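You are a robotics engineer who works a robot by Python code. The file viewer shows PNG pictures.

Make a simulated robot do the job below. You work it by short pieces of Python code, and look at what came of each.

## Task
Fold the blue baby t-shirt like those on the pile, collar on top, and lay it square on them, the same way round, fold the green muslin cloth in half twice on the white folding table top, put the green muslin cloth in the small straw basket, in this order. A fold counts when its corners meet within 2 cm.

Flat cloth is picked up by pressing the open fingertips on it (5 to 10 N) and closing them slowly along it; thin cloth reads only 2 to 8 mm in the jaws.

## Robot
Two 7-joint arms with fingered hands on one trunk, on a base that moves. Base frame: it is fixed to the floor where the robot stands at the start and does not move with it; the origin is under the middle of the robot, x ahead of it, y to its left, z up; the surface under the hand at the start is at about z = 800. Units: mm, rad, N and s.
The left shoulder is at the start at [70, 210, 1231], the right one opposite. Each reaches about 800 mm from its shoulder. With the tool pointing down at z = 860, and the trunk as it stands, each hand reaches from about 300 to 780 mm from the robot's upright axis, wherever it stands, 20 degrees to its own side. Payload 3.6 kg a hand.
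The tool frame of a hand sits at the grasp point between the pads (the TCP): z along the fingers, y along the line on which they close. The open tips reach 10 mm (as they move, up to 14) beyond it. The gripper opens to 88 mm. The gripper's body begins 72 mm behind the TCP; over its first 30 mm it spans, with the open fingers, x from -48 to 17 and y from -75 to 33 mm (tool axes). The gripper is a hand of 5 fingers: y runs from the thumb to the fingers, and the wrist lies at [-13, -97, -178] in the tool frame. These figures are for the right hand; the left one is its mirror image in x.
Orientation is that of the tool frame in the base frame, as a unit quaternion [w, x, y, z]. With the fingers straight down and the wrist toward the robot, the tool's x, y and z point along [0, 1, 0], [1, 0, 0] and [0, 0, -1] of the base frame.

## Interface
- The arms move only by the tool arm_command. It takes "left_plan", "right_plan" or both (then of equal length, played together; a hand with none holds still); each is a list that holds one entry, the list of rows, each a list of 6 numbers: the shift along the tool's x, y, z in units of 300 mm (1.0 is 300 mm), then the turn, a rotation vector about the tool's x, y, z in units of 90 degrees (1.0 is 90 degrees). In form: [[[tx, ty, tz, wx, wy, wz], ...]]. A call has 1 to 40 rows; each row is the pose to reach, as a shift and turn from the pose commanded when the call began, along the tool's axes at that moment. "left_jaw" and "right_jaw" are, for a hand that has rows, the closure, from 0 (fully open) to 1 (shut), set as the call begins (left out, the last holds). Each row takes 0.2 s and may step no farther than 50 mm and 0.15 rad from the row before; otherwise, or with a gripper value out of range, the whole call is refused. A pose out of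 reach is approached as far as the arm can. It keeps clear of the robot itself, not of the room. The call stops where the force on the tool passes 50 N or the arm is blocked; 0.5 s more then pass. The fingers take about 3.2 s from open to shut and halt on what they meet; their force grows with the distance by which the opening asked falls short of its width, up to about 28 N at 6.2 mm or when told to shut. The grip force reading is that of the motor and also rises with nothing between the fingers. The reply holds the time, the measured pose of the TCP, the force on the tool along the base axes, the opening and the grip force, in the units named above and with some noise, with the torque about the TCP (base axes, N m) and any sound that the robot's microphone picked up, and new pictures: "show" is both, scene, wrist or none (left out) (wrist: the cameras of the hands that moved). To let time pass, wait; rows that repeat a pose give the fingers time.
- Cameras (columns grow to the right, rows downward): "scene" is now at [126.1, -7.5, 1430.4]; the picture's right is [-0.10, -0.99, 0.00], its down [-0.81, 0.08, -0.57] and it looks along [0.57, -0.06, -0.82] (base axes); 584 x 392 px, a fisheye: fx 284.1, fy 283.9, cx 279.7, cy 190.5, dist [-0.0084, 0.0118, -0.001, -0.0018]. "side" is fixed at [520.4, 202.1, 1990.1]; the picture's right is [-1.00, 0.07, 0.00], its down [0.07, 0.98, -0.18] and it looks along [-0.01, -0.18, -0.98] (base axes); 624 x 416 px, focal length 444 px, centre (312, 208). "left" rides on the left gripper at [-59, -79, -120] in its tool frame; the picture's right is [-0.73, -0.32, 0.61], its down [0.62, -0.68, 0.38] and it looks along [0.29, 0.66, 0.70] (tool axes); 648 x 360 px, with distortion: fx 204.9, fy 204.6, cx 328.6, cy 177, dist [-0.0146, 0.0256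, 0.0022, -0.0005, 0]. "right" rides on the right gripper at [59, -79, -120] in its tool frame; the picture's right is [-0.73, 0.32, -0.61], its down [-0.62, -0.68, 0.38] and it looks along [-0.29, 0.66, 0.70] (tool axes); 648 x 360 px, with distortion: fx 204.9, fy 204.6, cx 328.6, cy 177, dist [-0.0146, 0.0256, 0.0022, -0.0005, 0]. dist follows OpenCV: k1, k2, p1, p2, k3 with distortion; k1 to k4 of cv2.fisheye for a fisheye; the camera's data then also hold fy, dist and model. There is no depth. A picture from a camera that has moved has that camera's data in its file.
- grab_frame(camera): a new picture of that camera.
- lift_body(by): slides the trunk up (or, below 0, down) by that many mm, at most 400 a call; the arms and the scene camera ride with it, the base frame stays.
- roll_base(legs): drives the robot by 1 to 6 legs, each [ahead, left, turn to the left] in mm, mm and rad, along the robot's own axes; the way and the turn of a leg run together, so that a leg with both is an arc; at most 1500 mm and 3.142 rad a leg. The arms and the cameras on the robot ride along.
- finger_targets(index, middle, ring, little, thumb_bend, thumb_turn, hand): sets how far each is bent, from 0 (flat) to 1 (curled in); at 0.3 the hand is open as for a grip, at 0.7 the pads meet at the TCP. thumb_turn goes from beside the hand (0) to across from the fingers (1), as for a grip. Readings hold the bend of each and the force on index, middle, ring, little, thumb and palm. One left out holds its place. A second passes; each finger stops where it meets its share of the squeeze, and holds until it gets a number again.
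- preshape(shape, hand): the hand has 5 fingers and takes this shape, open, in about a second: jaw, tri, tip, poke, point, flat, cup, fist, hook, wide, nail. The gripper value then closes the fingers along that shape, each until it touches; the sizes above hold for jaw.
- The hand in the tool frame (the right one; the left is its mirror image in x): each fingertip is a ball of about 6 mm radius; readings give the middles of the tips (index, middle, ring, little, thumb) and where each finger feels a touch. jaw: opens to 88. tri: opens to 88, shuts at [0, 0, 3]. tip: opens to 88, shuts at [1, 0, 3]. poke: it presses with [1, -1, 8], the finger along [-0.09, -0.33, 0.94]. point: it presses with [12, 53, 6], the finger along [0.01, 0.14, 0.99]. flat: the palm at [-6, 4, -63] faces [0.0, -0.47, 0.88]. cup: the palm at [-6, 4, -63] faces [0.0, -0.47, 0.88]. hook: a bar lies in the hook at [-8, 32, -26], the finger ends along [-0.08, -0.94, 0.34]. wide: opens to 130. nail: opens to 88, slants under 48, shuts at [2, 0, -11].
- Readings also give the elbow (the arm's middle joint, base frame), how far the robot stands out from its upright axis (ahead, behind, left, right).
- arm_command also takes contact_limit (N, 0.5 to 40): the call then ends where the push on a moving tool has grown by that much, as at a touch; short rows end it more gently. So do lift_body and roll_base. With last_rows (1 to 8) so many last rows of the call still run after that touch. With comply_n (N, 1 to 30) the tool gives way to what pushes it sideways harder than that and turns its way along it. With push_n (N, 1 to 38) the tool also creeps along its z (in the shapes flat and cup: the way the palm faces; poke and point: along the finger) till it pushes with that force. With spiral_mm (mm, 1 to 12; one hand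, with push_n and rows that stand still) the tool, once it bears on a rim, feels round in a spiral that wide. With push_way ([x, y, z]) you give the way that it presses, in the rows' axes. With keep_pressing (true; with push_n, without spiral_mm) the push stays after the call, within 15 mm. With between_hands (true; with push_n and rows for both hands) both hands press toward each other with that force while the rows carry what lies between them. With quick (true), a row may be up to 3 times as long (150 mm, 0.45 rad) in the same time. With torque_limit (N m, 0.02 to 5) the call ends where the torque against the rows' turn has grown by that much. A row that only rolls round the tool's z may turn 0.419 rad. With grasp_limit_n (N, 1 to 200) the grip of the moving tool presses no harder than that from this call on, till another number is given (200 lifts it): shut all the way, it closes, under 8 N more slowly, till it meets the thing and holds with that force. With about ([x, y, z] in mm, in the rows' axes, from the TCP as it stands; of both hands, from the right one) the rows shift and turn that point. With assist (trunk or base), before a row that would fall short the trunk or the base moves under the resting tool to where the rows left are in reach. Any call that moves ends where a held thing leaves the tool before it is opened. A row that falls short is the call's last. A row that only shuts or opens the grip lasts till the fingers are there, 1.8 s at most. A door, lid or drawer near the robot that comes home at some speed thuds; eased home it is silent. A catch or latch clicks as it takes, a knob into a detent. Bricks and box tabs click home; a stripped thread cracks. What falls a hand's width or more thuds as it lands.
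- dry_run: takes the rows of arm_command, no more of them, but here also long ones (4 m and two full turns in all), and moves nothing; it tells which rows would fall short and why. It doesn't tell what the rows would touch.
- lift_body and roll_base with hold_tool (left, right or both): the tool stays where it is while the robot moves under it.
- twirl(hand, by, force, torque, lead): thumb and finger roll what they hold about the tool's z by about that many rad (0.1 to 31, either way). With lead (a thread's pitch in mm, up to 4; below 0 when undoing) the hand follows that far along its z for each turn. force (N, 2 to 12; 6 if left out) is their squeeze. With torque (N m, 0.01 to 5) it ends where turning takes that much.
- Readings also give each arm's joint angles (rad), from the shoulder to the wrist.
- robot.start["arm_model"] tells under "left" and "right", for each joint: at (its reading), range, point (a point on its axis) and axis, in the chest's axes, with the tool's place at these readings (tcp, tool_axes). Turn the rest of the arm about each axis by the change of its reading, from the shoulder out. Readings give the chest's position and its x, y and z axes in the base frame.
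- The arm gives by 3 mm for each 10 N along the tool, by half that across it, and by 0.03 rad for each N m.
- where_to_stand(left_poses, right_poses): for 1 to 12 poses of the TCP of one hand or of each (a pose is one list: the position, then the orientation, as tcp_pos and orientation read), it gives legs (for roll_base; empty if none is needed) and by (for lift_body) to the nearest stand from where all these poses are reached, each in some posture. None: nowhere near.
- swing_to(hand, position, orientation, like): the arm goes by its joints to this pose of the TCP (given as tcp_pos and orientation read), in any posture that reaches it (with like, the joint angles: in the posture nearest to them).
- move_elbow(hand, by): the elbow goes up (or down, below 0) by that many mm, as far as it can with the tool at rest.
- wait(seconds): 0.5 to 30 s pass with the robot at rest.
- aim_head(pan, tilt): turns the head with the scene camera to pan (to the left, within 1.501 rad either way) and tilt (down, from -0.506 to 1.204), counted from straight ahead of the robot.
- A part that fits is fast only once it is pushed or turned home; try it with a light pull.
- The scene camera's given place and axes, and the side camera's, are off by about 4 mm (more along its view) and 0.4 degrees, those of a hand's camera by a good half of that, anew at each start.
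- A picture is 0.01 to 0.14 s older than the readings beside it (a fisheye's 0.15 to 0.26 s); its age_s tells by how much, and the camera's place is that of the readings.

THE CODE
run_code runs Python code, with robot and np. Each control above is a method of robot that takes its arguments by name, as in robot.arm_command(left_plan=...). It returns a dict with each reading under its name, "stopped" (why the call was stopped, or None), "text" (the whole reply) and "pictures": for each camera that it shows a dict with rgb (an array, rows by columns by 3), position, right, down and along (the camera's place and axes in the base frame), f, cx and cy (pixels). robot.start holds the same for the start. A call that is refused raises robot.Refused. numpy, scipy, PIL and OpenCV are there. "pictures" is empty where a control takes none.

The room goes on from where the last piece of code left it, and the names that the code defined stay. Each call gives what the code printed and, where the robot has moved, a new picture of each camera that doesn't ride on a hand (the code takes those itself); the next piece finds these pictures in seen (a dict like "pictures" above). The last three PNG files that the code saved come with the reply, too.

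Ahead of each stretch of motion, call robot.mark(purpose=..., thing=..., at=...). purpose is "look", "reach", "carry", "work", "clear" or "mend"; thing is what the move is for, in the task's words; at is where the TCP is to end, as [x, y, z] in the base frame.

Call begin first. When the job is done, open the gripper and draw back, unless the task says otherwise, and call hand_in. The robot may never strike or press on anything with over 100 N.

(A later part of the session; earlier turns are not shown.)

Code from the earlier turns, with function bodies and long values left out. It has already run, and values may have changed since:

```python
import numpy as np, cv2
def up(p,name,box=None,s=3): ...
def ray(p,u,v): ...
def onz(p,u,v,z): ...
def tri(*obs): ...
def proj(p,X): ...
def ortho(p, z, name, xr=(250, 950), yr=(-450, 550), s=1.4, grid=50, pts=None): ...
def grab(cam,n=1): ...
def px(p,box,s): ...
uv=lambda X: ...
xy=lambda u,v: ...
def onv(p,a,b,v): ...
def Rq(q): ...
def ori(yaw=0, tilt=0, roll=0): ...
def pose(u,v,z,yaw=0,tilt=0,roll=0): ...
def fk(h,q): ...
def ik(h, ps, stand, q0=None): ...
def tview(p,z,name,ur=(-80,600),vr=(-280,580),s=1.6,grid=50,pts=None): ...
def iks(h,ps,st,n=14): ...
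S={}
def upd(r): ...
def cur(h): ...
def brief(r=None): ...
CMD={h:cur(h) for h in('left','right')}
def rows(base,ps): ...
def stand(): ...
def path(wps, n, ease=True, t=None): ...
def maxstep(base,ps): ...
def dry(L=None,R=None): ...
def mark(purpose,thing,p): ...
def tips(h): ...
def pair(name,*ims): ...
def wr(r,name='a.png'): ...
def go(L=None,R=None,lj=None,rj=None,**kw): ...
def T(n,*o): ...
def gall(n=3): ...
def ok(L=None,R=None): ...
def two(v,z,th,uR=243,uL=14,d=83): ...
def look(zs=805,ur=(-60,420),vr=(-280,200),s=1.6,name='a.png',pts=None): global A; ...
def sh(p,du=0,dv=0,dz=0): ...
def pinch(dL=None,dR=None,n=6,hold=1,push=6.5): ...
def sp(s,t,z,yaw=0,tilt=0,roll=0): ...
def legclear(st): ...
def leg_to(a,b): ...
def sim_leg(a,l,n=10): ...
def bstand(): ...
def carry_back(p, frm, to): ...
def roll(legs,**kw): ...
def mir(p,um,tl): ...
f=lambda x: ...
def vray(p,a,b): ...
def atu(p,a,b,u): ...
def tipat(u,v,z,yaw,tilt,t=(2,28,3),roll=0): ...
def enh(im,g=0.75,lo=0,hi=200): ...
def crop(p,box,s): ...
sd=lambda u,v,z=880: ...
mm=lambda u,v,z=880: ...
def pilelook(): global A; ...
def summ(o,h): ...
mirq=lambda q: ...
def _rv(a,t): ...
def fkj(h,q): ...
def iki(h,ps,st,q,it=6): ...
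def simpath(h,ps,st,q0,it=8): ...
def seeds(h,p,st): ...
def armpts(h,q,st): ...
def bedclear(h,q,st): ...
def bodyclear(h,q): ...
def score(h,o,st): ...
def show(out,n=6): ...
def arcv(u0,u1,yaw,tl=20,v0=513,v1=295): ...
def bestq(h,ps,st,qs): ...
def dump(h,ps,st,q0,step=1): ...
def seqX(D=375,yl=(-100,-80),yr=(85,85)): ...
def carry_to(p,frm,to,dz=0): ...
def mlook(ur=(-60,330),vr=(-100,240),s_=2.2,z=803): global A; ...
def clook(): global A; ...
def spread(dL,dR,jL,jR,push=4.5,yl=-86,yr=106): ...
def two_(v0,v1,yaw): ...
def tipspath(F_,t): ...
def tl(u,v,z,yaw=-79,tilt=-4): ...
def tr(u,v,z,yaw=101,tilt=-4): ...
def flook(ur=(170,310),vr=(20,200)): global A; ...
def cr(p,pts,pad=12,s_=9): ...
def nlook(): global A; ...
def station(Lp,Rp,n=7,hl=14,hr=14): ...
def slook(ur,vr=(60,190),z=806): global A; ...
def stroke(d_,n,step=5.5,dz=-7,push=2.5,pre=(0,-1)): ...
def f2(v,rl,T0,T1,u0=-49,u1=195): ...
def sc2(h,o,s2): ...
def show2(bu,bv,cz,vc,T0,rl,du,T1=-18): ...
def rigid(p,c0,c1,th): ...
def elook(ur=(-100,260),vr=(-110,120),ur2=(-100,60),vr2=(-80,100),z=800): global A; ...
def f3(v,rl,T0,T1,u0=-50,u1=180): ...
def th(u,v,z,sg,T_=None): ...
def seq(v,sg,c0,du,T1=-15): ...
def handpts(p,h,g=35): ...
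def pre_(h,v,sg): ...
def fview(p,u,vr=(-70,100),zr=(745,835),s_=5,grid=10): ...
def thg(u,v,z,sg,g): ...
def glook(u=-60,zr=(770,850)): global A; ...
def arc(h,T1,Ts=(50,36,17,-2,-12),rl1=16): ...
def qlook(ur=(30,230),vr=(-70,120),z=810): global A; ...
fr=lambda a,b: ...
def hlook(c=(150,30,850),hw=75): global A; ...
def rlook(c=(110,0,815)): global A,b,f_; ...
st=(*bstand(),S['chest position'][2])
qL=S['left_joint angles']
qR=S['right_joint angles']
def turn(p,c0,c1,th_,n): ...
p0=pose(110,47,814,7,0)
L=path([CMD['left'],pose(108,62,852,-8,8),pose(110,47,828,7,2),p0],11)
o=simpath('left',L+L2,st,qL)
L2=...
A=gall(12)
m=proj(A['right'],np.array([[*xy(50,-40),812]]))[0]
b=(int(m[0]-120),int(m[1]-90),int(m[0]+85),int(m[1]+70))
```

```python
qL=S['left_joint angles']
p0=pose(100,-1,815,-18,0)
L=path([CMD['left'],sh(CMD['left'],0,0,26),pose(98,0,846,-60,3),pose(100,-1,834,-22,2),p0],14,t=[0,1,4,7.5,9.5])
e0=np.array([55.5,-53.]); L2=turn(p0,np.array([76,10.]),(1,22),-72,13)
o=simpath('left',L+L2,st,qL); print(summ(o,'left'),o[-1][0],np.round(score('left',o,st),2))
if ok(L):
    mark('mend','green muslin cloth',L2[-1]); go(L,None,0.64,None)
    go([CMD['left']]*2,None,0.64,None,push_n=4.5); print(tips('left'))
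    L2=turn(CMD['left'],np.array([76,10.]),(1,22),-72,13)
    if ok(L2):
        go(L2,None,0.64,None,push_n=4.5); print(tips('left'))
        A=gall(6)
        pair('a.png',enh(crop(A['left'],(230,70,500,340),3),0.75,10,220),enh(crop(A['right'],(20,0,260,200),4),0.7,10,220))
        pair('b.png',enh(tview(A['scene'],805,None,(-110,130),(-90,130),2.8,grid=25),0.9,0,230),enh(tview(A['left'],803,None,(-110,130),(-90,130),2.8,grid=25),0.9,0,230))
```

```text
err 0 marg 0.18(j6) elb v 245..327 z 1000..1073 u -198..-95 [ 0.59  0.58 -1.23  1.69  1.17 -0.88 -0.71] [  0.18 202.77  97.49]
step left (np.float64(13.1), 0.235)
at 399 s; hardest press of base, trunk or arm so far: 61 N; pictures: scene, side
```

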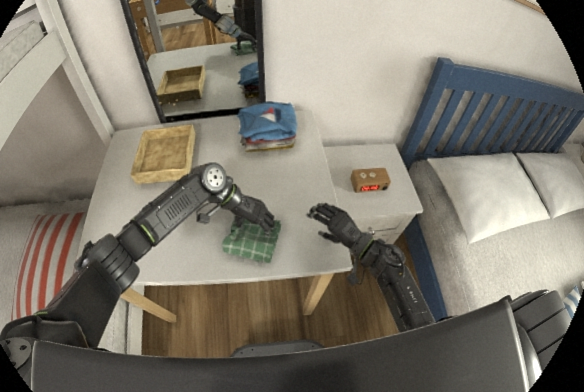

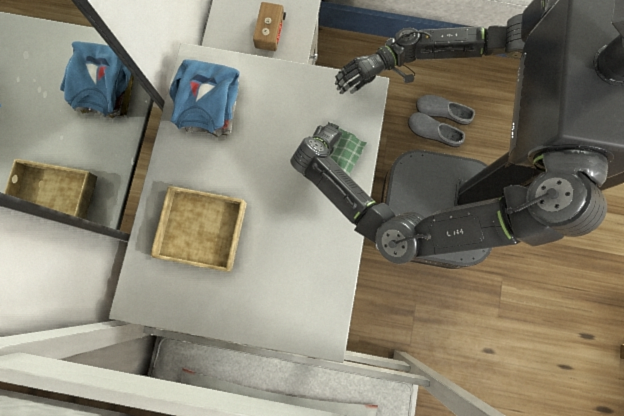

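```python
up=sh(CMD['left'],0,0,27); up=(up[0],ori(-103,0))
La=path([CMD['left'],sh(CMD['left'],0,0,14),up],3,ease=False)
Lb=path([up,pose(98,0,848,-62,3),pose(100,-1,836,-22,2),p0],14,ease=False,t=[0,5.7,11.4,14])
if ok(La+Lb):
    mark('mend','green muslin cloth',L2[-1]); go(La,None,0.35,None); go(Lb,None,0.64,None)
    go([CMD['left']]*2,None,0.64,None,push_n=4.5); print(tips('left'))
    L2=turn(CMD['left'],np.array([76,10.]),(1,22),-72,13)
    if ok(L2):
        go(L2,None,0.64,None,push_n=4.5); print(tips('left'))
        A=gall(6)
        pair('a.png',enh(crop(A['left'],(230,70,500,340),3),0.75,10,220),enh(crop(A['right'],(20,0,260,200),4),0.7,10,220))
        pair('b.png',enh(tview(A['scene'],805,None,(-110,130),(-90,130),2.8,grid=25),0.9,0,230),enh(tview(A['left'],803,None,(-110,130),(-90,130),2.8,grid=25),0.9,0,230))
```

```text
['hardest press of base, trunk or arm so far: 61 N', 'stops so far: 1']
stopped: None clock 401.0
left [93.2  0. ] 836.6 yaw -103 w 56.8 gf 0.1 F [-0.5, 0.2, -1.0] ff [0.1, 0.1, 0.0, 0.0, 0.0, 0.0] q [0.73, 0.37, -1.05, 1.27, 1.4, -1.18, -1.21] elb [-100.6  268.6] 1069.0
right [  74.9 -159.6] 846.2 yaw 42 w 52.7 gf 0.1 F [0.5, 0.1, 0.8] ff [0.0, 0.1, 0.0, 0.0, 0.0, 0.0] q [-0.21, 0.26, -0.09, 1.54, -1.03, 0.69, 1.18] elb [-341.3 -315.8] 982.0
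['hardest press of base, trunk or arm so far: 61 N', 'stops so far: 1']
stopped: None clock 404.4
left [99.   0.4] 812.8 yaw -18 w 33.1 gf 0.0 F [0.7, 0.4, -0.4] ff [0.1, 0.1, 0.1, 0.1, 0.1, 0.0] q [0.28, 0.26, -0.8, 1.64, 0.06, -1.09, 0.54] elb [-204.1  241.5] 995.0
right [  74.8 -159.7] 846.1 yaw 42 w 52.7 gf 0.1 F [0.2, 0.1, 0.8] ff [0.0, 0.0, 0.0, 0.0, 0.1, 0.0] q [-0.2, 0.26, -0.09, 1.54, -1.03, 0.69, 1.18] elb [-341.3 -315.8] 982.0
left off the last row by 4.2
['hardest press of base, trunk or arm so far: 61 N', 'stops so far: 1']
stopped: None clock 405.2
left [99.   0.4] 811.2 yaw -18 w 33.4 gf 0.0 F [0.8, 0.2, 3.3] ff [0.0, 0.0, 0.0, 0.0, 0.0, 0.0] q [0.28, 0.26, -0.8, 1.63, 0.06, -1.08, 0.54] elb [-204.1  241.5] 995.0
right [  74.5 -159.7] 846.3 yaw 42 w 52.7 gf 0.1 F [0.4, 0.0, 0.6] ff [0.0, 0.1, 0.1, 0.1, 0.0, 0.0] q [-0.2, 0.26, -0.09, 1.54, -1.03, 0.69, 1.18] elb [-341.3 -315.8] 982.0
[[118.5 -10.7 808.3]
 [122.    2.4 807.8]
 [127.   15.3 811.5]
 [133.3  27.4 820.9]
 [ 77.5   7.9 809.2]]
['hardest press of base, trunk or arm so far: 61 N', 'stops so far: 1']
stopped: None clock 408.5
left [ 0.1 -3.4] 811.3 yaw -90 w 32.0 gf 0.1 F [2.1, -0.2, 5.7] ff [0.0, 0.0, 0.1, 0.1, 0.0, 0.1] q [0.55, 0.58, -1.18, 1.7, 1.14, -0.9, -0.73] elb [-157.2  325.5] 1052.0
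right [  74.8 -159.5] 846.2 yaw 42 w 52.7 gf 0.1 F [0.3, 0.0, 0.6] ff [0.0, 0.0, 0.0, 0.0, 0.1, 0.0] q [-0.2, 0.26, -0.09, 1.54, -1.03, 0.69, 1.18] elb [-341.3 -315.8] 982.0
[[ -5.4 -25.6 807.4]
 [  9.2 -24.7 808. ]
 [ 23.1 -25.3 811.6]
 [ 36.5 -27.5 821. ]
 [  0.6  19.4 809.2]]
at 409 s; hardest press of base, trunk or arm so far: 61 N; pictures: scene, side, a.png, b.png
```

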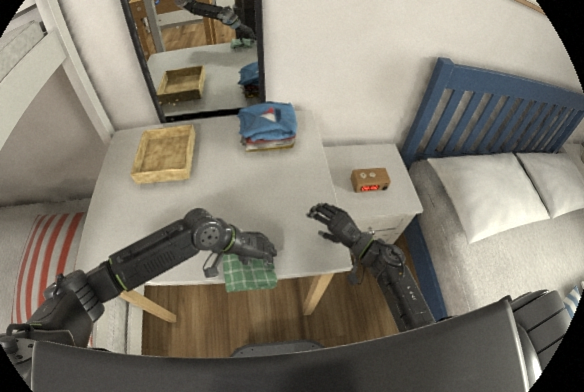

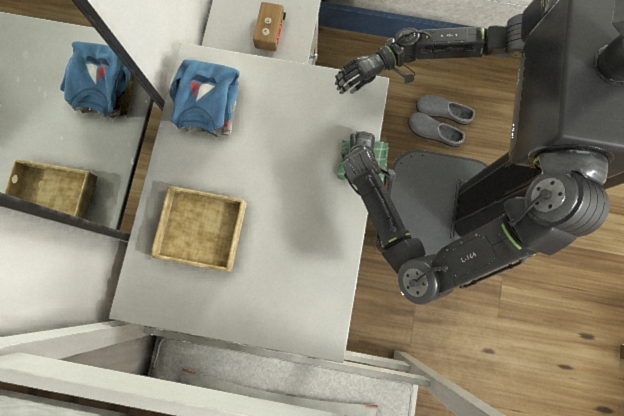

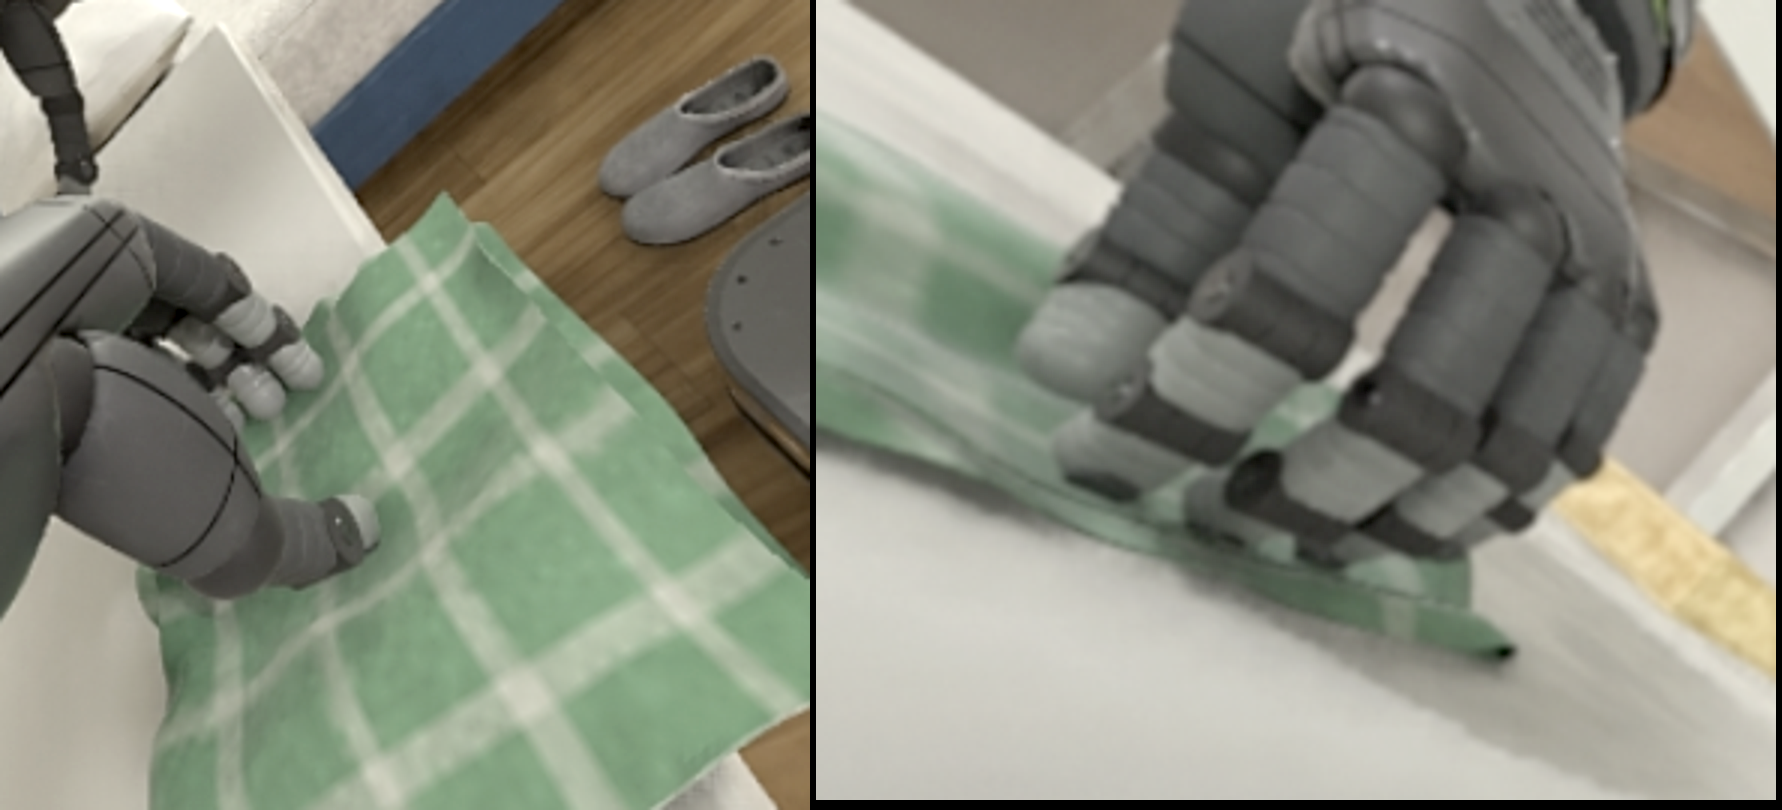

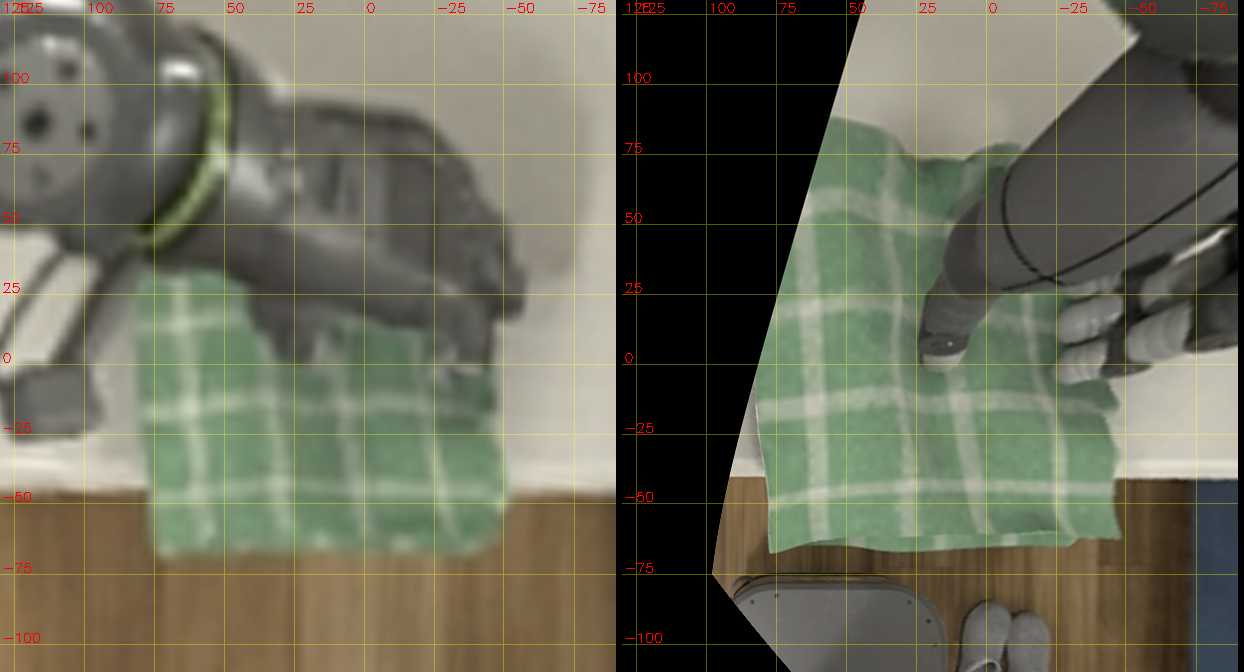

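```python
st=(*bstand(),S['chest position'][2]); qL=S['left_joint angles']; qR=S['right_joint angles']
T0,RL=52,21
VL,VR=62,-18
def opening(v,sg):
    rl=-sg*RL
    return [th(-88,v,765,sg),th(-45,v,767,sg),th(-56,v,789,sg),pose(-52,v,810,0,T0,rl),pose(-35,v,855,0,T0-8,rl),pose(10,v,895,0,30,rl),pose(70,v,915,0,15,-sg*18),pose(120,v,905,0,3,-sg*17)]
for bu,bv in((-450,-15),(-430,-10),(-460,0)):
    s2=(bu,bv,0,st[3])
    Lup=path([CMD['left'],sh(CMD['left'],0,0,25),pose(-15,40,868,-62,8,0)],6); Rup=path([CMD['right'],pose(20,-150,870,28,42,6)],6)
    for h,q0,sg,v,up in(('left',qL,1,VL,Lup),('right',qR,-1,VR,Rup)):
        o0=simpath(h,up,st,q0); c0=carry_to(up[-1],st[:3],s2[:3])
        pre=path([c0,th(-135,v+sg*25,800,sg,T0-12),th(-112,v+sg*8,770,sg,T0-4),th(-88,v,765,sg)],16,t=[0,0.55,0.8,1])
        o=simpath(h,pre+path(opening(v,sg),16,ease=False),s2,o0[-1][0]); Q=np.array([x[0] for x in o])
        print((bu,bv),h,summ(o,h),round(sc2(h,o,s2),2),'body',round(min(bodyclear(h,q) for q in Q)),Q[15],Q[-1],'dq',np.abs(np.diff(Q,axis=0)).max().round(2))
```

```text
(-450, -15) left err 0 marg 0.25(j6) elb v 190..410 z 971..1064 u -536..-262 0.25 body 64 [-0.42  0.08 -0.28  1.47 -0.01  0.54  0.19] [ 0.31  0.   -0.22  1.61  0.16 -1.17  0.32] dq 0.19
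(-450, -15) right err 0 marg 0.05(j2) elb v -359..-120 z 973..1032 u -543..-226 -0.1 body 1 [-0.44 -0.35  0.01  1.39 -0.75  0.65  0.52] [ 0.46  0.1  -0.6   1.52  0.14 -1.12  0.73] dq 0.26
(-430, -10) left err 0 marg 0.22(j6) elb v 192..416 z 971..1064 u -531..-260 0.22 body 55 [-0.47  0.06 -0.27  1.49 -0.05  0.56  0.2 ] [ 0.25 -0.01 -0.23  1.69  0.13 -1.19  0.33] dq 0.19
(-430, -10) right err 0 marg 0.05(j2) elb v -353..-116 z 975..1041 u -537..-221 -0.1 body -9 [-0.49 -0.35  0.01  1.42 -0.76  0.68  0.53] [ 0.4   0.13 -0.61  1.62  0.13 -1.15  0.75] dq 0.27
(-460, 0) left err 0 marg 0.26(j6) elb v 189..422 z 971..1063 u -538..-264 0.2 body 58 [-0.39  0.04 -0.28  1.44 -0.04  0.52  0.19] [ 0.34 -0.05 -0.21  1.55  0.12 -1.15  0.31] dq 0.19
(-460, 0) right err 0 marg 0.05(j2) elb v -344..-106 z 976..1029 u -547..-219 -0.1 body 9 [-0.41 -0.35  0.06  1.39 -0.83  0.66  0.61] [ 0.53  0.21 -0.7   1.5   0.24 -1.08  0.82] dq 0.3
at 409 s; hardest press of base, trunk or arm so far: 61 N; pictures: none, as the robot has not moved
```

```python
import inspect
elook()
```

```text
at 409 s; hardest press of base, trunk or arm so far: 61 N; pictures: a.png, b.png, c.png
```

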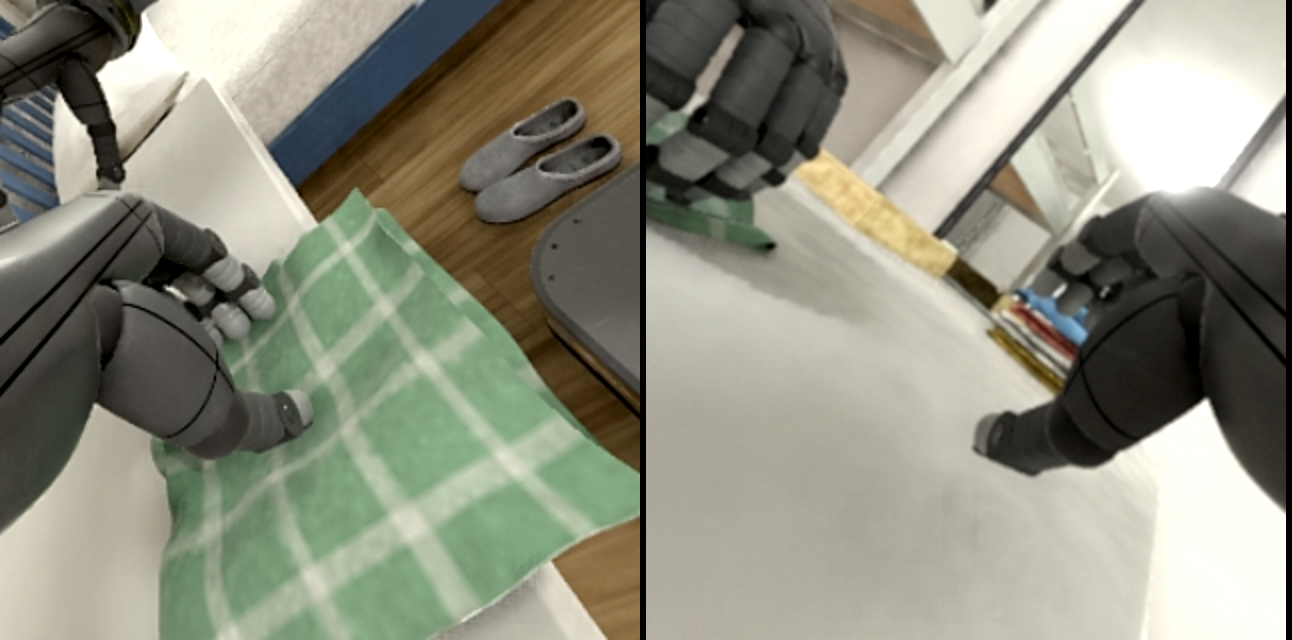

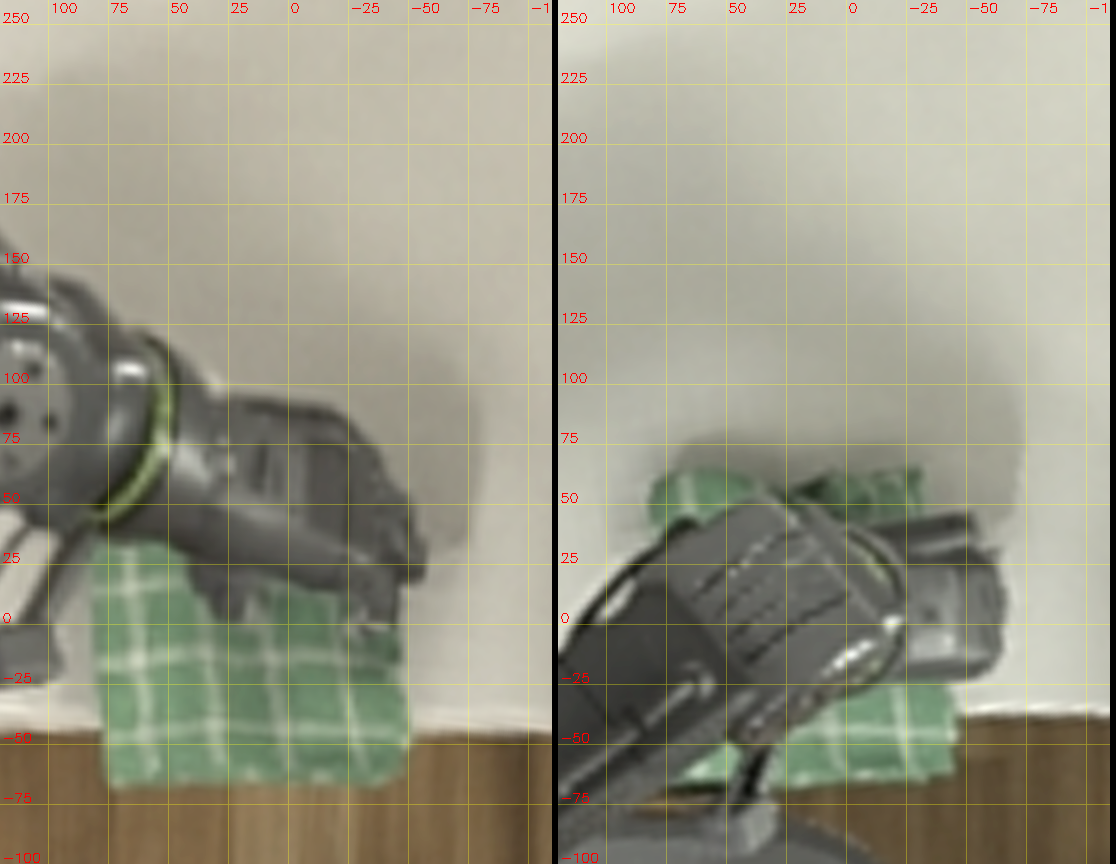

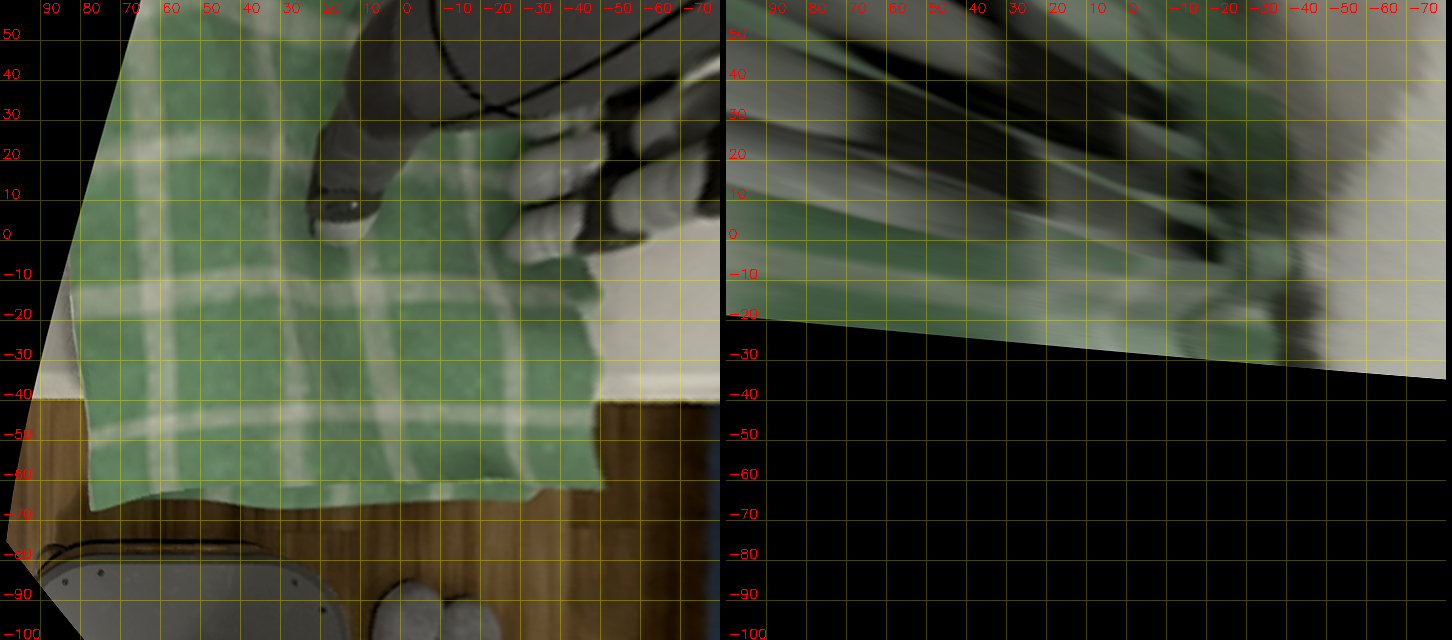

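```python
T0=58;RL=22
st=(*bstand(),S['chest position'][2]); print(st)
qL=S['left_joint angles'];qR=S['right_joint angles']
print(np.round(qL,2),np.round(qR,2))
stB=(-450,-10,0,st[3])
for lw,rw in [(pose(-10,70,880,-55,5,0),pose(40,-170,900,20,25,0)),(pose(-20,100,875,-50,10,0),pose(0,-150,890,25,15,0)),(pose(-10,90,870,-66,-4,7),pose(0,-235,915,22,22,0))]:
    L1=path([CMD['left'],sh(CMD['left'],0,0,30),lw],14); R1=path([CMD['right'],rw],14)
    oL=simpath('left',L1,st,qL); oR=simpath('right',R1,st,qR)
    print('1',summ(oL,'left'),score('left',oL,st),oL[-1][0].round(2)); print('1',summ(oR,'right'),score('right',oR,st),oR[-1][0].round(2))
    cL=carry_to(L1[-1],st,stB); cR=carry_to(R1[-1],st,stB)
    for h,c,o,v,sg in(('left',cL,oL,58,1),('right',cR,oR,-19,-1)):
        ps=path([c,th(-125,v+sg*25,815,sg,T0-25),th(-120,v+sg*12,773,sg,T0-8),th(-88,v,762,sg)],22)
        o2=simpath(h,ps,stB,o[-1][0]); print('2',h,summ(o2,h),score(h,o2,stB),o2[-1][0].round(2),np.round(maxstep(c,ps),2))
    print()
```

```text
(np.float64(-379.9), np.float64(-27.4), np.float64(-0.08975038610950706), 1278.5)
[ 0.55  0.58 -1.18  1.7   1.14 -0.9  -0.73] [-0.2   0.26 -0.09  1.54 -1.03  0.69  1.18]
1 err 0 marg 0.38(j4) elb v 326..403 z 1055..1077 u -237..-155 (0.35, np.float64(113.38113732540165), np.float64(142.44851847615635)) [ 0.27  0.87 -0.91  2.14  0.69 -0.82  0.05]
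1 err 0 marg 0.34(j4) elb v -481..-318 z 983..1101 u -358..-249 (np.float64(0.33755580114255324), np.float64(729.8046934098088), np.float64(112.76901916658133)) [ 0.28  1.   -1.12  2.18 -0.41 -0.77  1.34]
2 left err 0 marg 0.34(j4) elb v 186..422 z 985..1075 u -530..-314 (np.float64(0.34291517538059635), np.float64(79.10659165795738), np.float64(48.92881387418704)) [-0.4  -0.03 -0.17  1.35 -0.26  0.73  0.32] [11.7   0.08]
2 right err 0 marg 0.34(j4) elb v -459..-301 z 983..1094 u -393..-322 (np.float64(0.33860486247565325), np.float64(622.2726567747991), np.float64(105.96490155495403)) [ 0.06  0.35 -1.24  1.28 -1.94 -1.07  2.56] [15.2   0.05]

1 err 0 marg 0.34(j4) elb v 327..425 z 1055..1092 u -275..-154 (np.float64(0.34334708432277683), np.float64(80.4721908365714), np.float64(142.62229660324442)) [ 0.09  0.98 -0.8   2.17  0.61 -0.63  0.11]
1 err 0 marg 0.26(j4) elb v -485..-320 z 984..1115 u -358..-224 (np.float64(0.2583579449428135), np.float64(729.8046934098088), np.float64(102.85064609930564)) [ 0.46  1.01 -1.34  2.25 -0.18 -0.87  1.23]
2 left err 0 marg 0.34(j4) elb v 196..441 z 984..1089 u -529..-352 (np.float64(0.2985791457612956), np.float64(59.71582915225912), np.float64(54.660261402516966)) [-0.39  0.01 -0.22  1.35 -0.17  0.72  0.27] [11.    0.08]
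2 right err 0 marg 0.26(j4) elb v -462..-305 z 985..1109 u -368..-296 (np.float64(0.26370223796193715), np.float64(622.2713511497983), np.float64(95.33005504077579)) [ 0.12  0.37 -1.35  1.28 -1.84 -1.13  2.54] [10.4   0.06]

1 err 0 marg 0.39(j4) elb v 326..404 z 1054..1088 u -215..-154 (0.35, np.float64(120.2626907981716), np.float64(148.9009299112254)) [ 0.4   0.89 -1.03  2.12  0.73 -0.94 -0.13]
1 err 0 marg 0.22(j4) elb v -525..-321 z 984..1172 u -369..-285 (np.float64(0.2202597580783836), np.float64(729.8046934098088), np.float64(113.96273480069323)) [ 0.12  1.29 -1.01  2.29 -0.44 -0.63  1.48]
2 left err 0 marg 0.35(j2) elb v 180..431 z 986..1088 u -530..-291 (np.float64(0.3467676077365077), np.float64(70.44709188107339), np.float64(46.03493967244255)) [-0.4  -0.05 -0.14  1.35 -0.32  0.74  0.36] [13.   0.1]
2 right err 0 marg 0.22(j4) elb v -503..-298 z 981..1160 u -404..-354 (np.float64(0.22055164263378613), np.float64(622.2431061964631), np.float64(95.11770155135935)) [ 0.03  0.34 -1.2   1.28 -1.98 -1.04  2.57] [18.7   0.06]
at 409 s; hardest press of base, trunk or arm so far: 61 N; pictures: none, as the robot has not moved
```

```python
import itertools
res=[]
stB=(-450,-20,0,st[3])
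for u_,v_,z_,yw,tt in itertools.product([20,60],[60,100],[880,910],[-45,-25,-10],[0,15,28]):
    lw=pose(u_,v_,z_,yw,tt,0)
    L1=path([CMD['left'],sh(CMD['left'],0,0,30),lw],16)
    oL=simpath('left',L1,st,qL); c=carry_to(L1[-1],st,stB)
    v,sg=58,1
    ps=path([c,th(-125,v+sg*25,815,sg,T0-25),th(-120,v+sg*12,773,sg,T0-8),th(-88,v,762,sg)],20)
    o2=simpath('left',ps,stB,oL[-1][0]); s1=score('left',oL,st); s2=score('left',o2,stB)
    res.append((round(min(s1[0],s2[0]),2),(u_,v_,z_,yw,tt),round(min(s1[1],s2[1])),round(min(s1[2],s2[2])),oL[-1][0].round(2),o2[-1][0].round(2)))
res=[r for r in res if r[5][5]<0]
res.sort(key=lambda r:-r[0])
for r in res[:20]: print(r)
```

```text
(np.float64(0.06), (20, 100, 910, -10, 0), 106, 91, array([ 0.27,  0.74, -0.85,  2.25,  0.2 , -1.36,  0.89]), array([-0.17,  0.41, -0.85,  1.36, -2.3 , -0.88,  2.81]))
(np.float64(0.05), (20, 60, 910, -10, 0), 85, 90, array([ 0.8 ,  0.76, -1.47,  2.21,  0.25, -1.36,  1.33]), array([ 0.25,  0.55, -1.57,  1.36, -1.7 , -1.26,  2.61]))
(np.float64(0.05), (60, 60, 910, -10, 0), 99, 99, array([ 0.55,  0.66, -1.08,  2.09,  0.25, -1.36,  1.01]), array([-0.03,  0.5 , -1.11,  1.36, -2.05, -1.02,  2.7 ]))
at 409 s; hardest press of base, trunk or arm so far: 61 N; pictures: none, as the robot has not moved
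```

```python
import time
rng=np.random.default_rng(0); res=[]; t0=time.time()
v,sg=58,1
while time.time()-t0<40:
    a_=(rng.uniform(-30,60),rng.uniform(50,130),rng.uniform(865,920),rng.uniform(-70,-10),rng.uniform(-5,30),rng.uniform(-20,20))
    b_=(rng.uniform(-140,-100),rng.uniform(70,130),rng.uniform(800,880),rng.uniform(-30,15),rng.uniform(5,45),rng.uniform(-25,15))
    lw=pose(*a_)
    L1=path([CMD['left'],sh(CMD['left'],0,0,30),lw],10)
    oL=simpath('left',L1,st,qL); c=carry_to(L1[-1],st,stB)
    ps=path([c,pose(*b_),th(-120,v+sg*12,773,sg,T0-8),th(-88,v,762,sg)],20)
    o2=simpath('left',ps,stB,oL[-1][0])
    if o2[-1][0][5]>0: continue
    s1=score('left',oL,st); s2=score('left',o2,stB)
    res.append((round(min(s1[0],s2[0]),2),np.round(a_).tolist(),np.round(b_).tolist(),round(min(s1[1],s2[1])),round(min(s1[2],s2[2])),oL[-1][0].round(2),o2[-1][0].round(2)))
res.sort(key=lambda r:-r[0]); print(len(res))
for r in res[:15]: print(*r)
```

```text
429
0.28 [32.0, 97.0, 901.0, -43.0, -1.0, -8.0] [-120.0, 100.0, 819.0, 7.0, 22.0, 9.0] 89 84 [ 0.41  0.87 -0.86  2.04  0.89 -0.96  0.2 ] [-0.07  0.48 -1.04  1.36 -2.1  -0.98  2.72]
0.27 [34.0, 106.0, 889.0, -20.0, 6.0, 5.0] [-118.0, 74.0, 828.0, -5.0, 44.0, 6.0] 128 83 [ 0.11  0.71 -0.74  2.18  0.09 -1.14  0.64] [-0.08  0.47 -1.02  1.36 -2.13 -0.97  2.73]
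0.27 [46.0, 98.0, 894.0, -11.0, -2.0, -14.0] [-101.0, 97.0, 833.0, 9.0, 39.0, 0.0] 118 86 [ 0.2   0.74 -0.68  2.09  0.49 -1.09  0.77] [-0.09  0.47 -1.01  1.36 -2.14 -0.96  2.74]
0.27 [41.0, 110.0, 897.0, -29.0, 7.0, 6.0] [-105.0, 81.0, 853.0, 9.0, 44.0, 8.0] 111 74 [ 0.17  0.79 -0.76  2.18  0.23 -1.03  0.5 ] [-0.06  0.48 -1.05  1.36 -2.1  -0.99  2.72]
0.27 [40.0, 57.0, 872.0, -25.0, 18.0, 19.0] [-116.0, 74.0, 861.0, 5.0, 40.0, 9.0] 165 78 [-0.06  0.43 -0.76  2.07 -0.48 -0.99  0.54] [-0.08  0.47 -1.02  1.36 -2.12 -0.97  2.73]
0.26 [30.0, 103.0, 905.0, -14.0, 25.0, 15.0] [-137.0, 111.0, 877.0, 5.0, 27.0, 14.0] 155 59 [-0.21  0.48 -0.64  2.21 -0.62 -1.    0.72] [-0.09  0.46 -0.99  1.36 -2.15 -0.96  2.74]
0.26 [-7.0, 95.0, 883.0, -36.0, -3.0, -12.0] [-123.0, 109.0, 827.0, -0.0, 19.0, 11.0] 85 81 [ 0.27  0.89 -0.84  2.12  0.76 -0.95  0.39] [-0.08  0.47 -1.02  1.36 -2.12 -0.97  2.73]
0.26 [31.0, 89.0, 892.0, -19.0, 17.0, 12.0] [-106.0, 110.0, 827.0, 14.0, 42.0, 2.0] 158 80 [-0.06  0.56 -0.71  2.2  -0.33 -1.07  0.64] [-0.09  0.46 -0.99  1.36 -2.15 -0.96  2.74]
0.26 [35.0, 58.0, 874.0, -21.0, 12.0, 4.0] [-112.0, 114.0, 846.0, 12.0, 44.0, 9.0] 167 77 [ 0.01  0.52 -0.73  2.11 -0.11 -1.03  0.59] [-0.1   0.46 -0.98  1.36 -2.16 -0.95  2.74]
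0.26 [52.0, 84.0, 912.0, -17.0, 13.0, 2.0] [-121.0, 70.0, 840.0, 7.0, 42.0, -1.0] 150 72 [ 0.1   0.62 -0.7   2.19  0.01 -1.11  0.66] [-0.09  0.46 -1.    1.36 -2.15 -0.96  2.74]
0.25 [53.0, 107.0, 869.0, -14.0, 9.0, 5.0] [-133.0, 101.0, 818.0, -1.0, 17.0, 15.0] 156 83 [ 0.06  0.6  -0.69  2.08 -0.05 -1.1   0.67] [-0.06  0.48 -1.05  1.36 -2.1  -0.98  2.72]
0.25 [9.0, 62.0, 894.0, -12.0, 4.0, -12.0] [-106.0, 93.0, 841.0, -5.0, 28.0, 7.0] 141 77 [ 0.05  0.65 -0.69  2.21  0.21 -1.11  0.8 ] [-0.11  0.46 -0.97  1.36 -2.17 -0.95  2.75]
0.25 [12.0, 95.0, 873.0, -11.0, 4.0, -2.0] [-113.0, 82.0, 814.0, -14.0, 27.0, 9.0] 143 89 [ 0.01  0.64 -0.7   2.19  0.03 -1.16  0.77] [-0.11  0.46 -0.97  1.36 -2.17 -0.94  2.75]
0.25 [40.0, 86.0, 895.0, -27.0, 7.0, 3.0] [-100.0, 95.0, 828.0, 11.0, 16.0, 1.0] 129 81 [ 0.16  0.71 -0.76  2.16  0.21 -1.05  0.53] [-0.11  0.45 -0.96  1.36 -2.18 -0.94  2.75]
0.25 [-9.0, 117.0, 875.0, -41.0, 2.0, 5.0] [-106.0, 85.0, 819.0, 7.0, 21.0, 13.0] 84 83 [ 0.14  0.93 -0.83  2.21  0.4  -0.91  0.35] [-0.06  0.48 -1.05  1.36 -2.1  -0.99  2.72]
at 409 s; hardest press of base, trunk or arm so far: 61 N; pictures: none, as the robot has not moved
```

```python
L1=path([CMD['left'],sh(CMD['left'],0,2,30),pose(31,89,888,-19,17,12)],18,t=[0,0.22,1]); R1=path([CMD['right'],pose(35,-150,895,18,25,-6)],18)
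oL=simpath('left',L1,st,qL); oR=simpath('right',R1,st,qR); print(score('left',oL,st),oL[-1][0].round(2),score('right',oR,st),oR[-1][0].round(2))
if ok(L1,R1):
    mark('mend','green muslin cloth',L1[-1]); go(L1,R1,None,0.3)
    print(np.round(S['left_joint angles'],2),np.round(S['right_joint angles'],2))
    elook()
```

```text
(np.float64(0.32327228906934424), np.float64(155.3157187267188), np.float64(83.6217246170506)) [-0.1   0.53 -0.67  2.19 -0.33 -1.03  0.6 ] (np.float64(0.33184842961940086), np.float64(729.8046934098088), np.float64(108.18636740515143)) [ 0.16  0.83 -1.03  2.18 -0.47 -0.95  1.17]
['hardest press of base, trunk or arm so far: 61 N', 'stops so far: 1']
stopped: None clock 412.6
left [29.6 89.1] 886.2 yaw -16 w 31.8 gf 0.0 F [0.3, -0.1, -0.4] ff [0.1, 0.0, 0.0, 0.0, 0.0, 0.0] q [-0.14, 0.52, -0.64, 2.2, -0.34, -1.02, 0.57] elb [-323.3  317.7] 1003.0
right [  34.6 -149.6] 894.6 yaw 15 w 61.0 gf 0.1 F [0.5, -0.3, -0.2] ff [0.1, 0.0, 0.0, 0.0, 0.1, 0.1] q [0.12, 0.82, -1.0, 2.19, -0.49, -0.95, 1.16] elb [-266.1 -446.4] 1056.0
[-0.14  0.52 -0.64  2.2  -0.34 -1.02  0.57] [ 0.12  0.82 -1.    2.19 -0.49 -0.95  1.16]
at 413 s; hardest press of base, trunk or arm so far: 61 N; pictures: scene, side, a.png, b.png, c.png
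```

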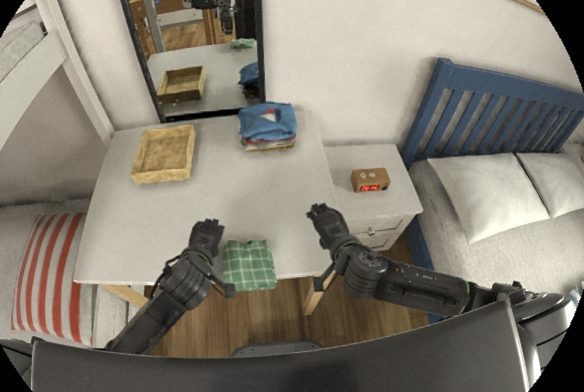

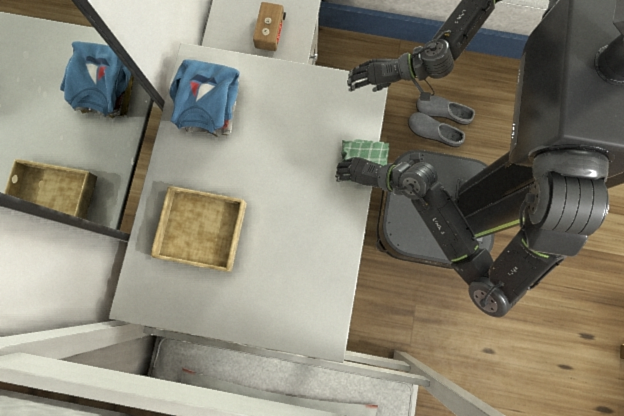

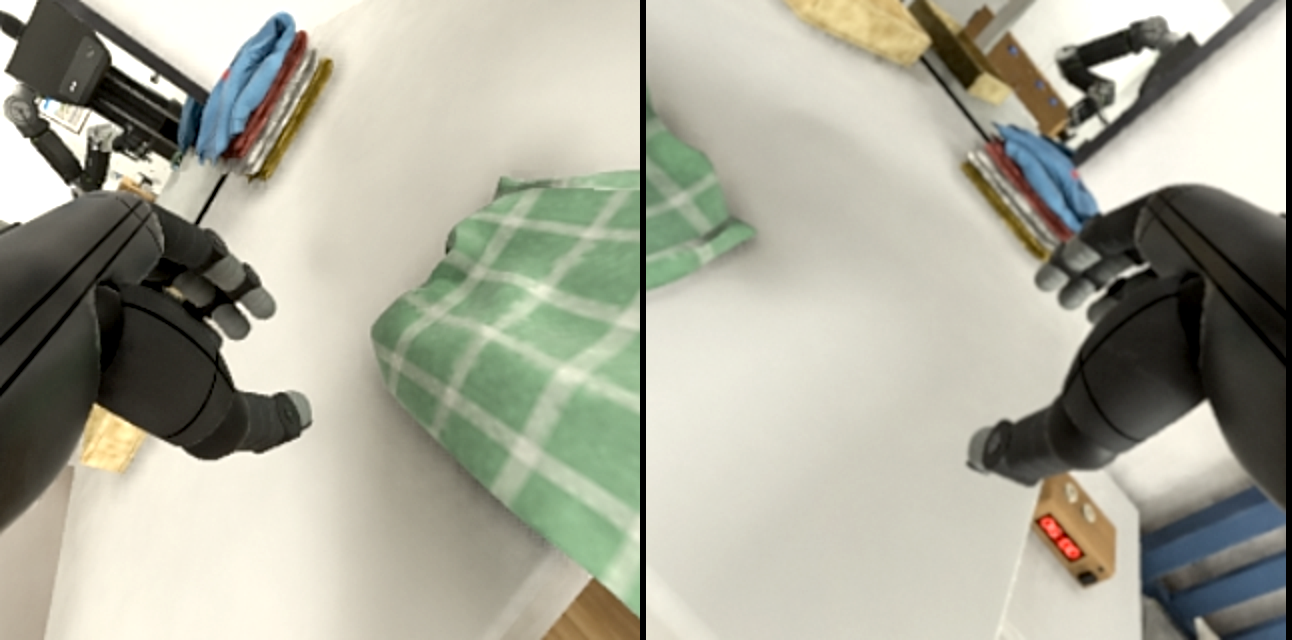

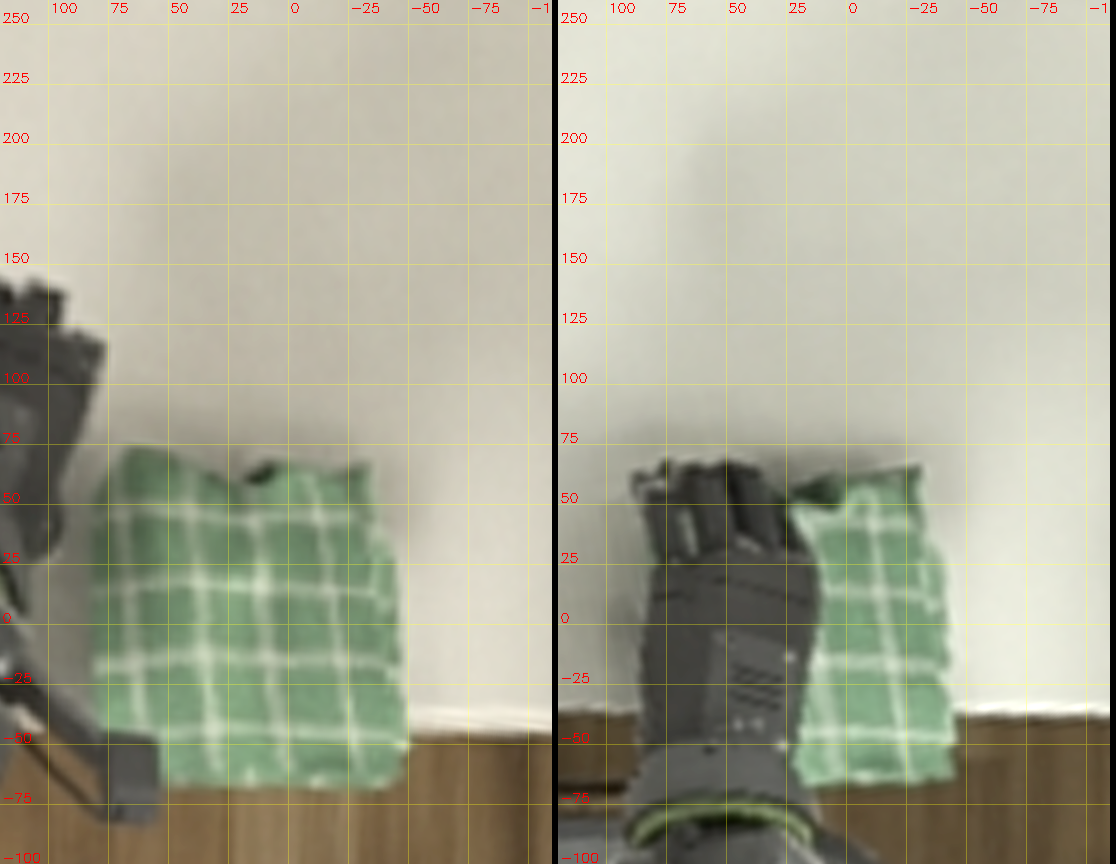

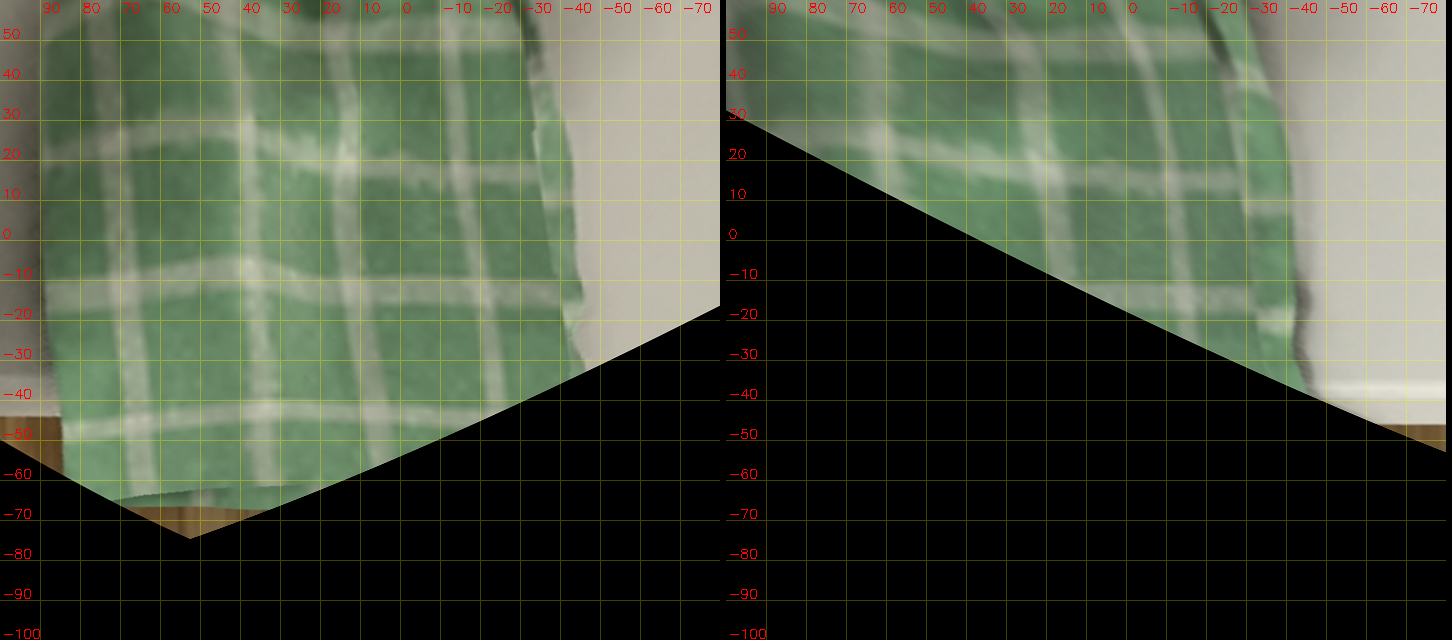

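```python
stB=(-450,-15,0,st[3]); qL=S['left_joint angles'];qR=S['right_joint angles']
def preL(c): return path([c,pose(-108,100,830,10,42,0),th(-118,58+10,773,1,T0-6),th(-88,58,762,1)],22)
def preR(c): return path([c,th(-125,-20-45,820,-1,T0-20),th(-118,-20-10,773,-1,T0-6),th(-88,-20,762,-1)],22)
for h,f,q in(('left',preL,qL),('right',preR,qR)):
    c=carry_to(CMD[h],st,stB); ps=f(c); o=simpath(h,ps,stB,q); print(h,summ(o,h),score(h,o,stB),o[-1][0].round(2),np.round(maxstep(c,ps),2))
    tp=np.array([[*uv(p[0]+p[1].apply([0,-38,2])),(p[0]+p[1].apply([0,-38,2]))[2]] for p in ps]).round(); print(tp[::2].tolist())
```

```text
left err 0 marg 0.24(j7) elb v 238..326 z 990..1009 u -524..-402 (np.float64(0.23864767370070217), np.float64(174.61044009527097), np.float64(67.77169210789577)) [-0.13  0.43 -0.92  1.35 -2.22 -0.92  2.76] [12.6   0.07]
[[-79.0, 114.0, 870.0], [-93.0, 113.0, 859.0], [-109.0, 110.0, 845.0], [-123.0, 105.0, 829.0], [-133.0, 99.0, 815.0], [-134.0, 96.0, 802.0], [-132.0, 93.0, 793.0], [-129.0, 86.0, 785.0], [-125.0, 78.0, 778.0], [-120.0, 69.0, 771.0], [-101.0, 61.0, 763.0]]
right err 0 marg 0.33(j4) elb v -432..-298 z 980..1054 u -420..-341 (np.float64(0.331213257360357), np.float64(623.2832173608211), np.float64(99.86571660744838)) [ 0.    0.32 -1.15  1.28 -2.02 -1.01  2.58] [11.4   0.05]
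[[-71.0, -144.0, 875.0], [-82.0, -134.0, 870.0], [-95.0, -122.0, 862.0], [-107.0, -108.0, 852.0], [-117.0, -93.0, 840.0], [-125.0, -76.0, 827.0], [-128.0, -60.0, 812.0], [-127.0, -45.0, 793.0], [-123.0, -33.0, 777.0], [-115.0, -28.0, 767.0], [-97.0, -22.0, 761.0]]
at 413 s; hardest press of base, trunk or arm so far: 61 N; pictures: none, as the robot has not moved
```

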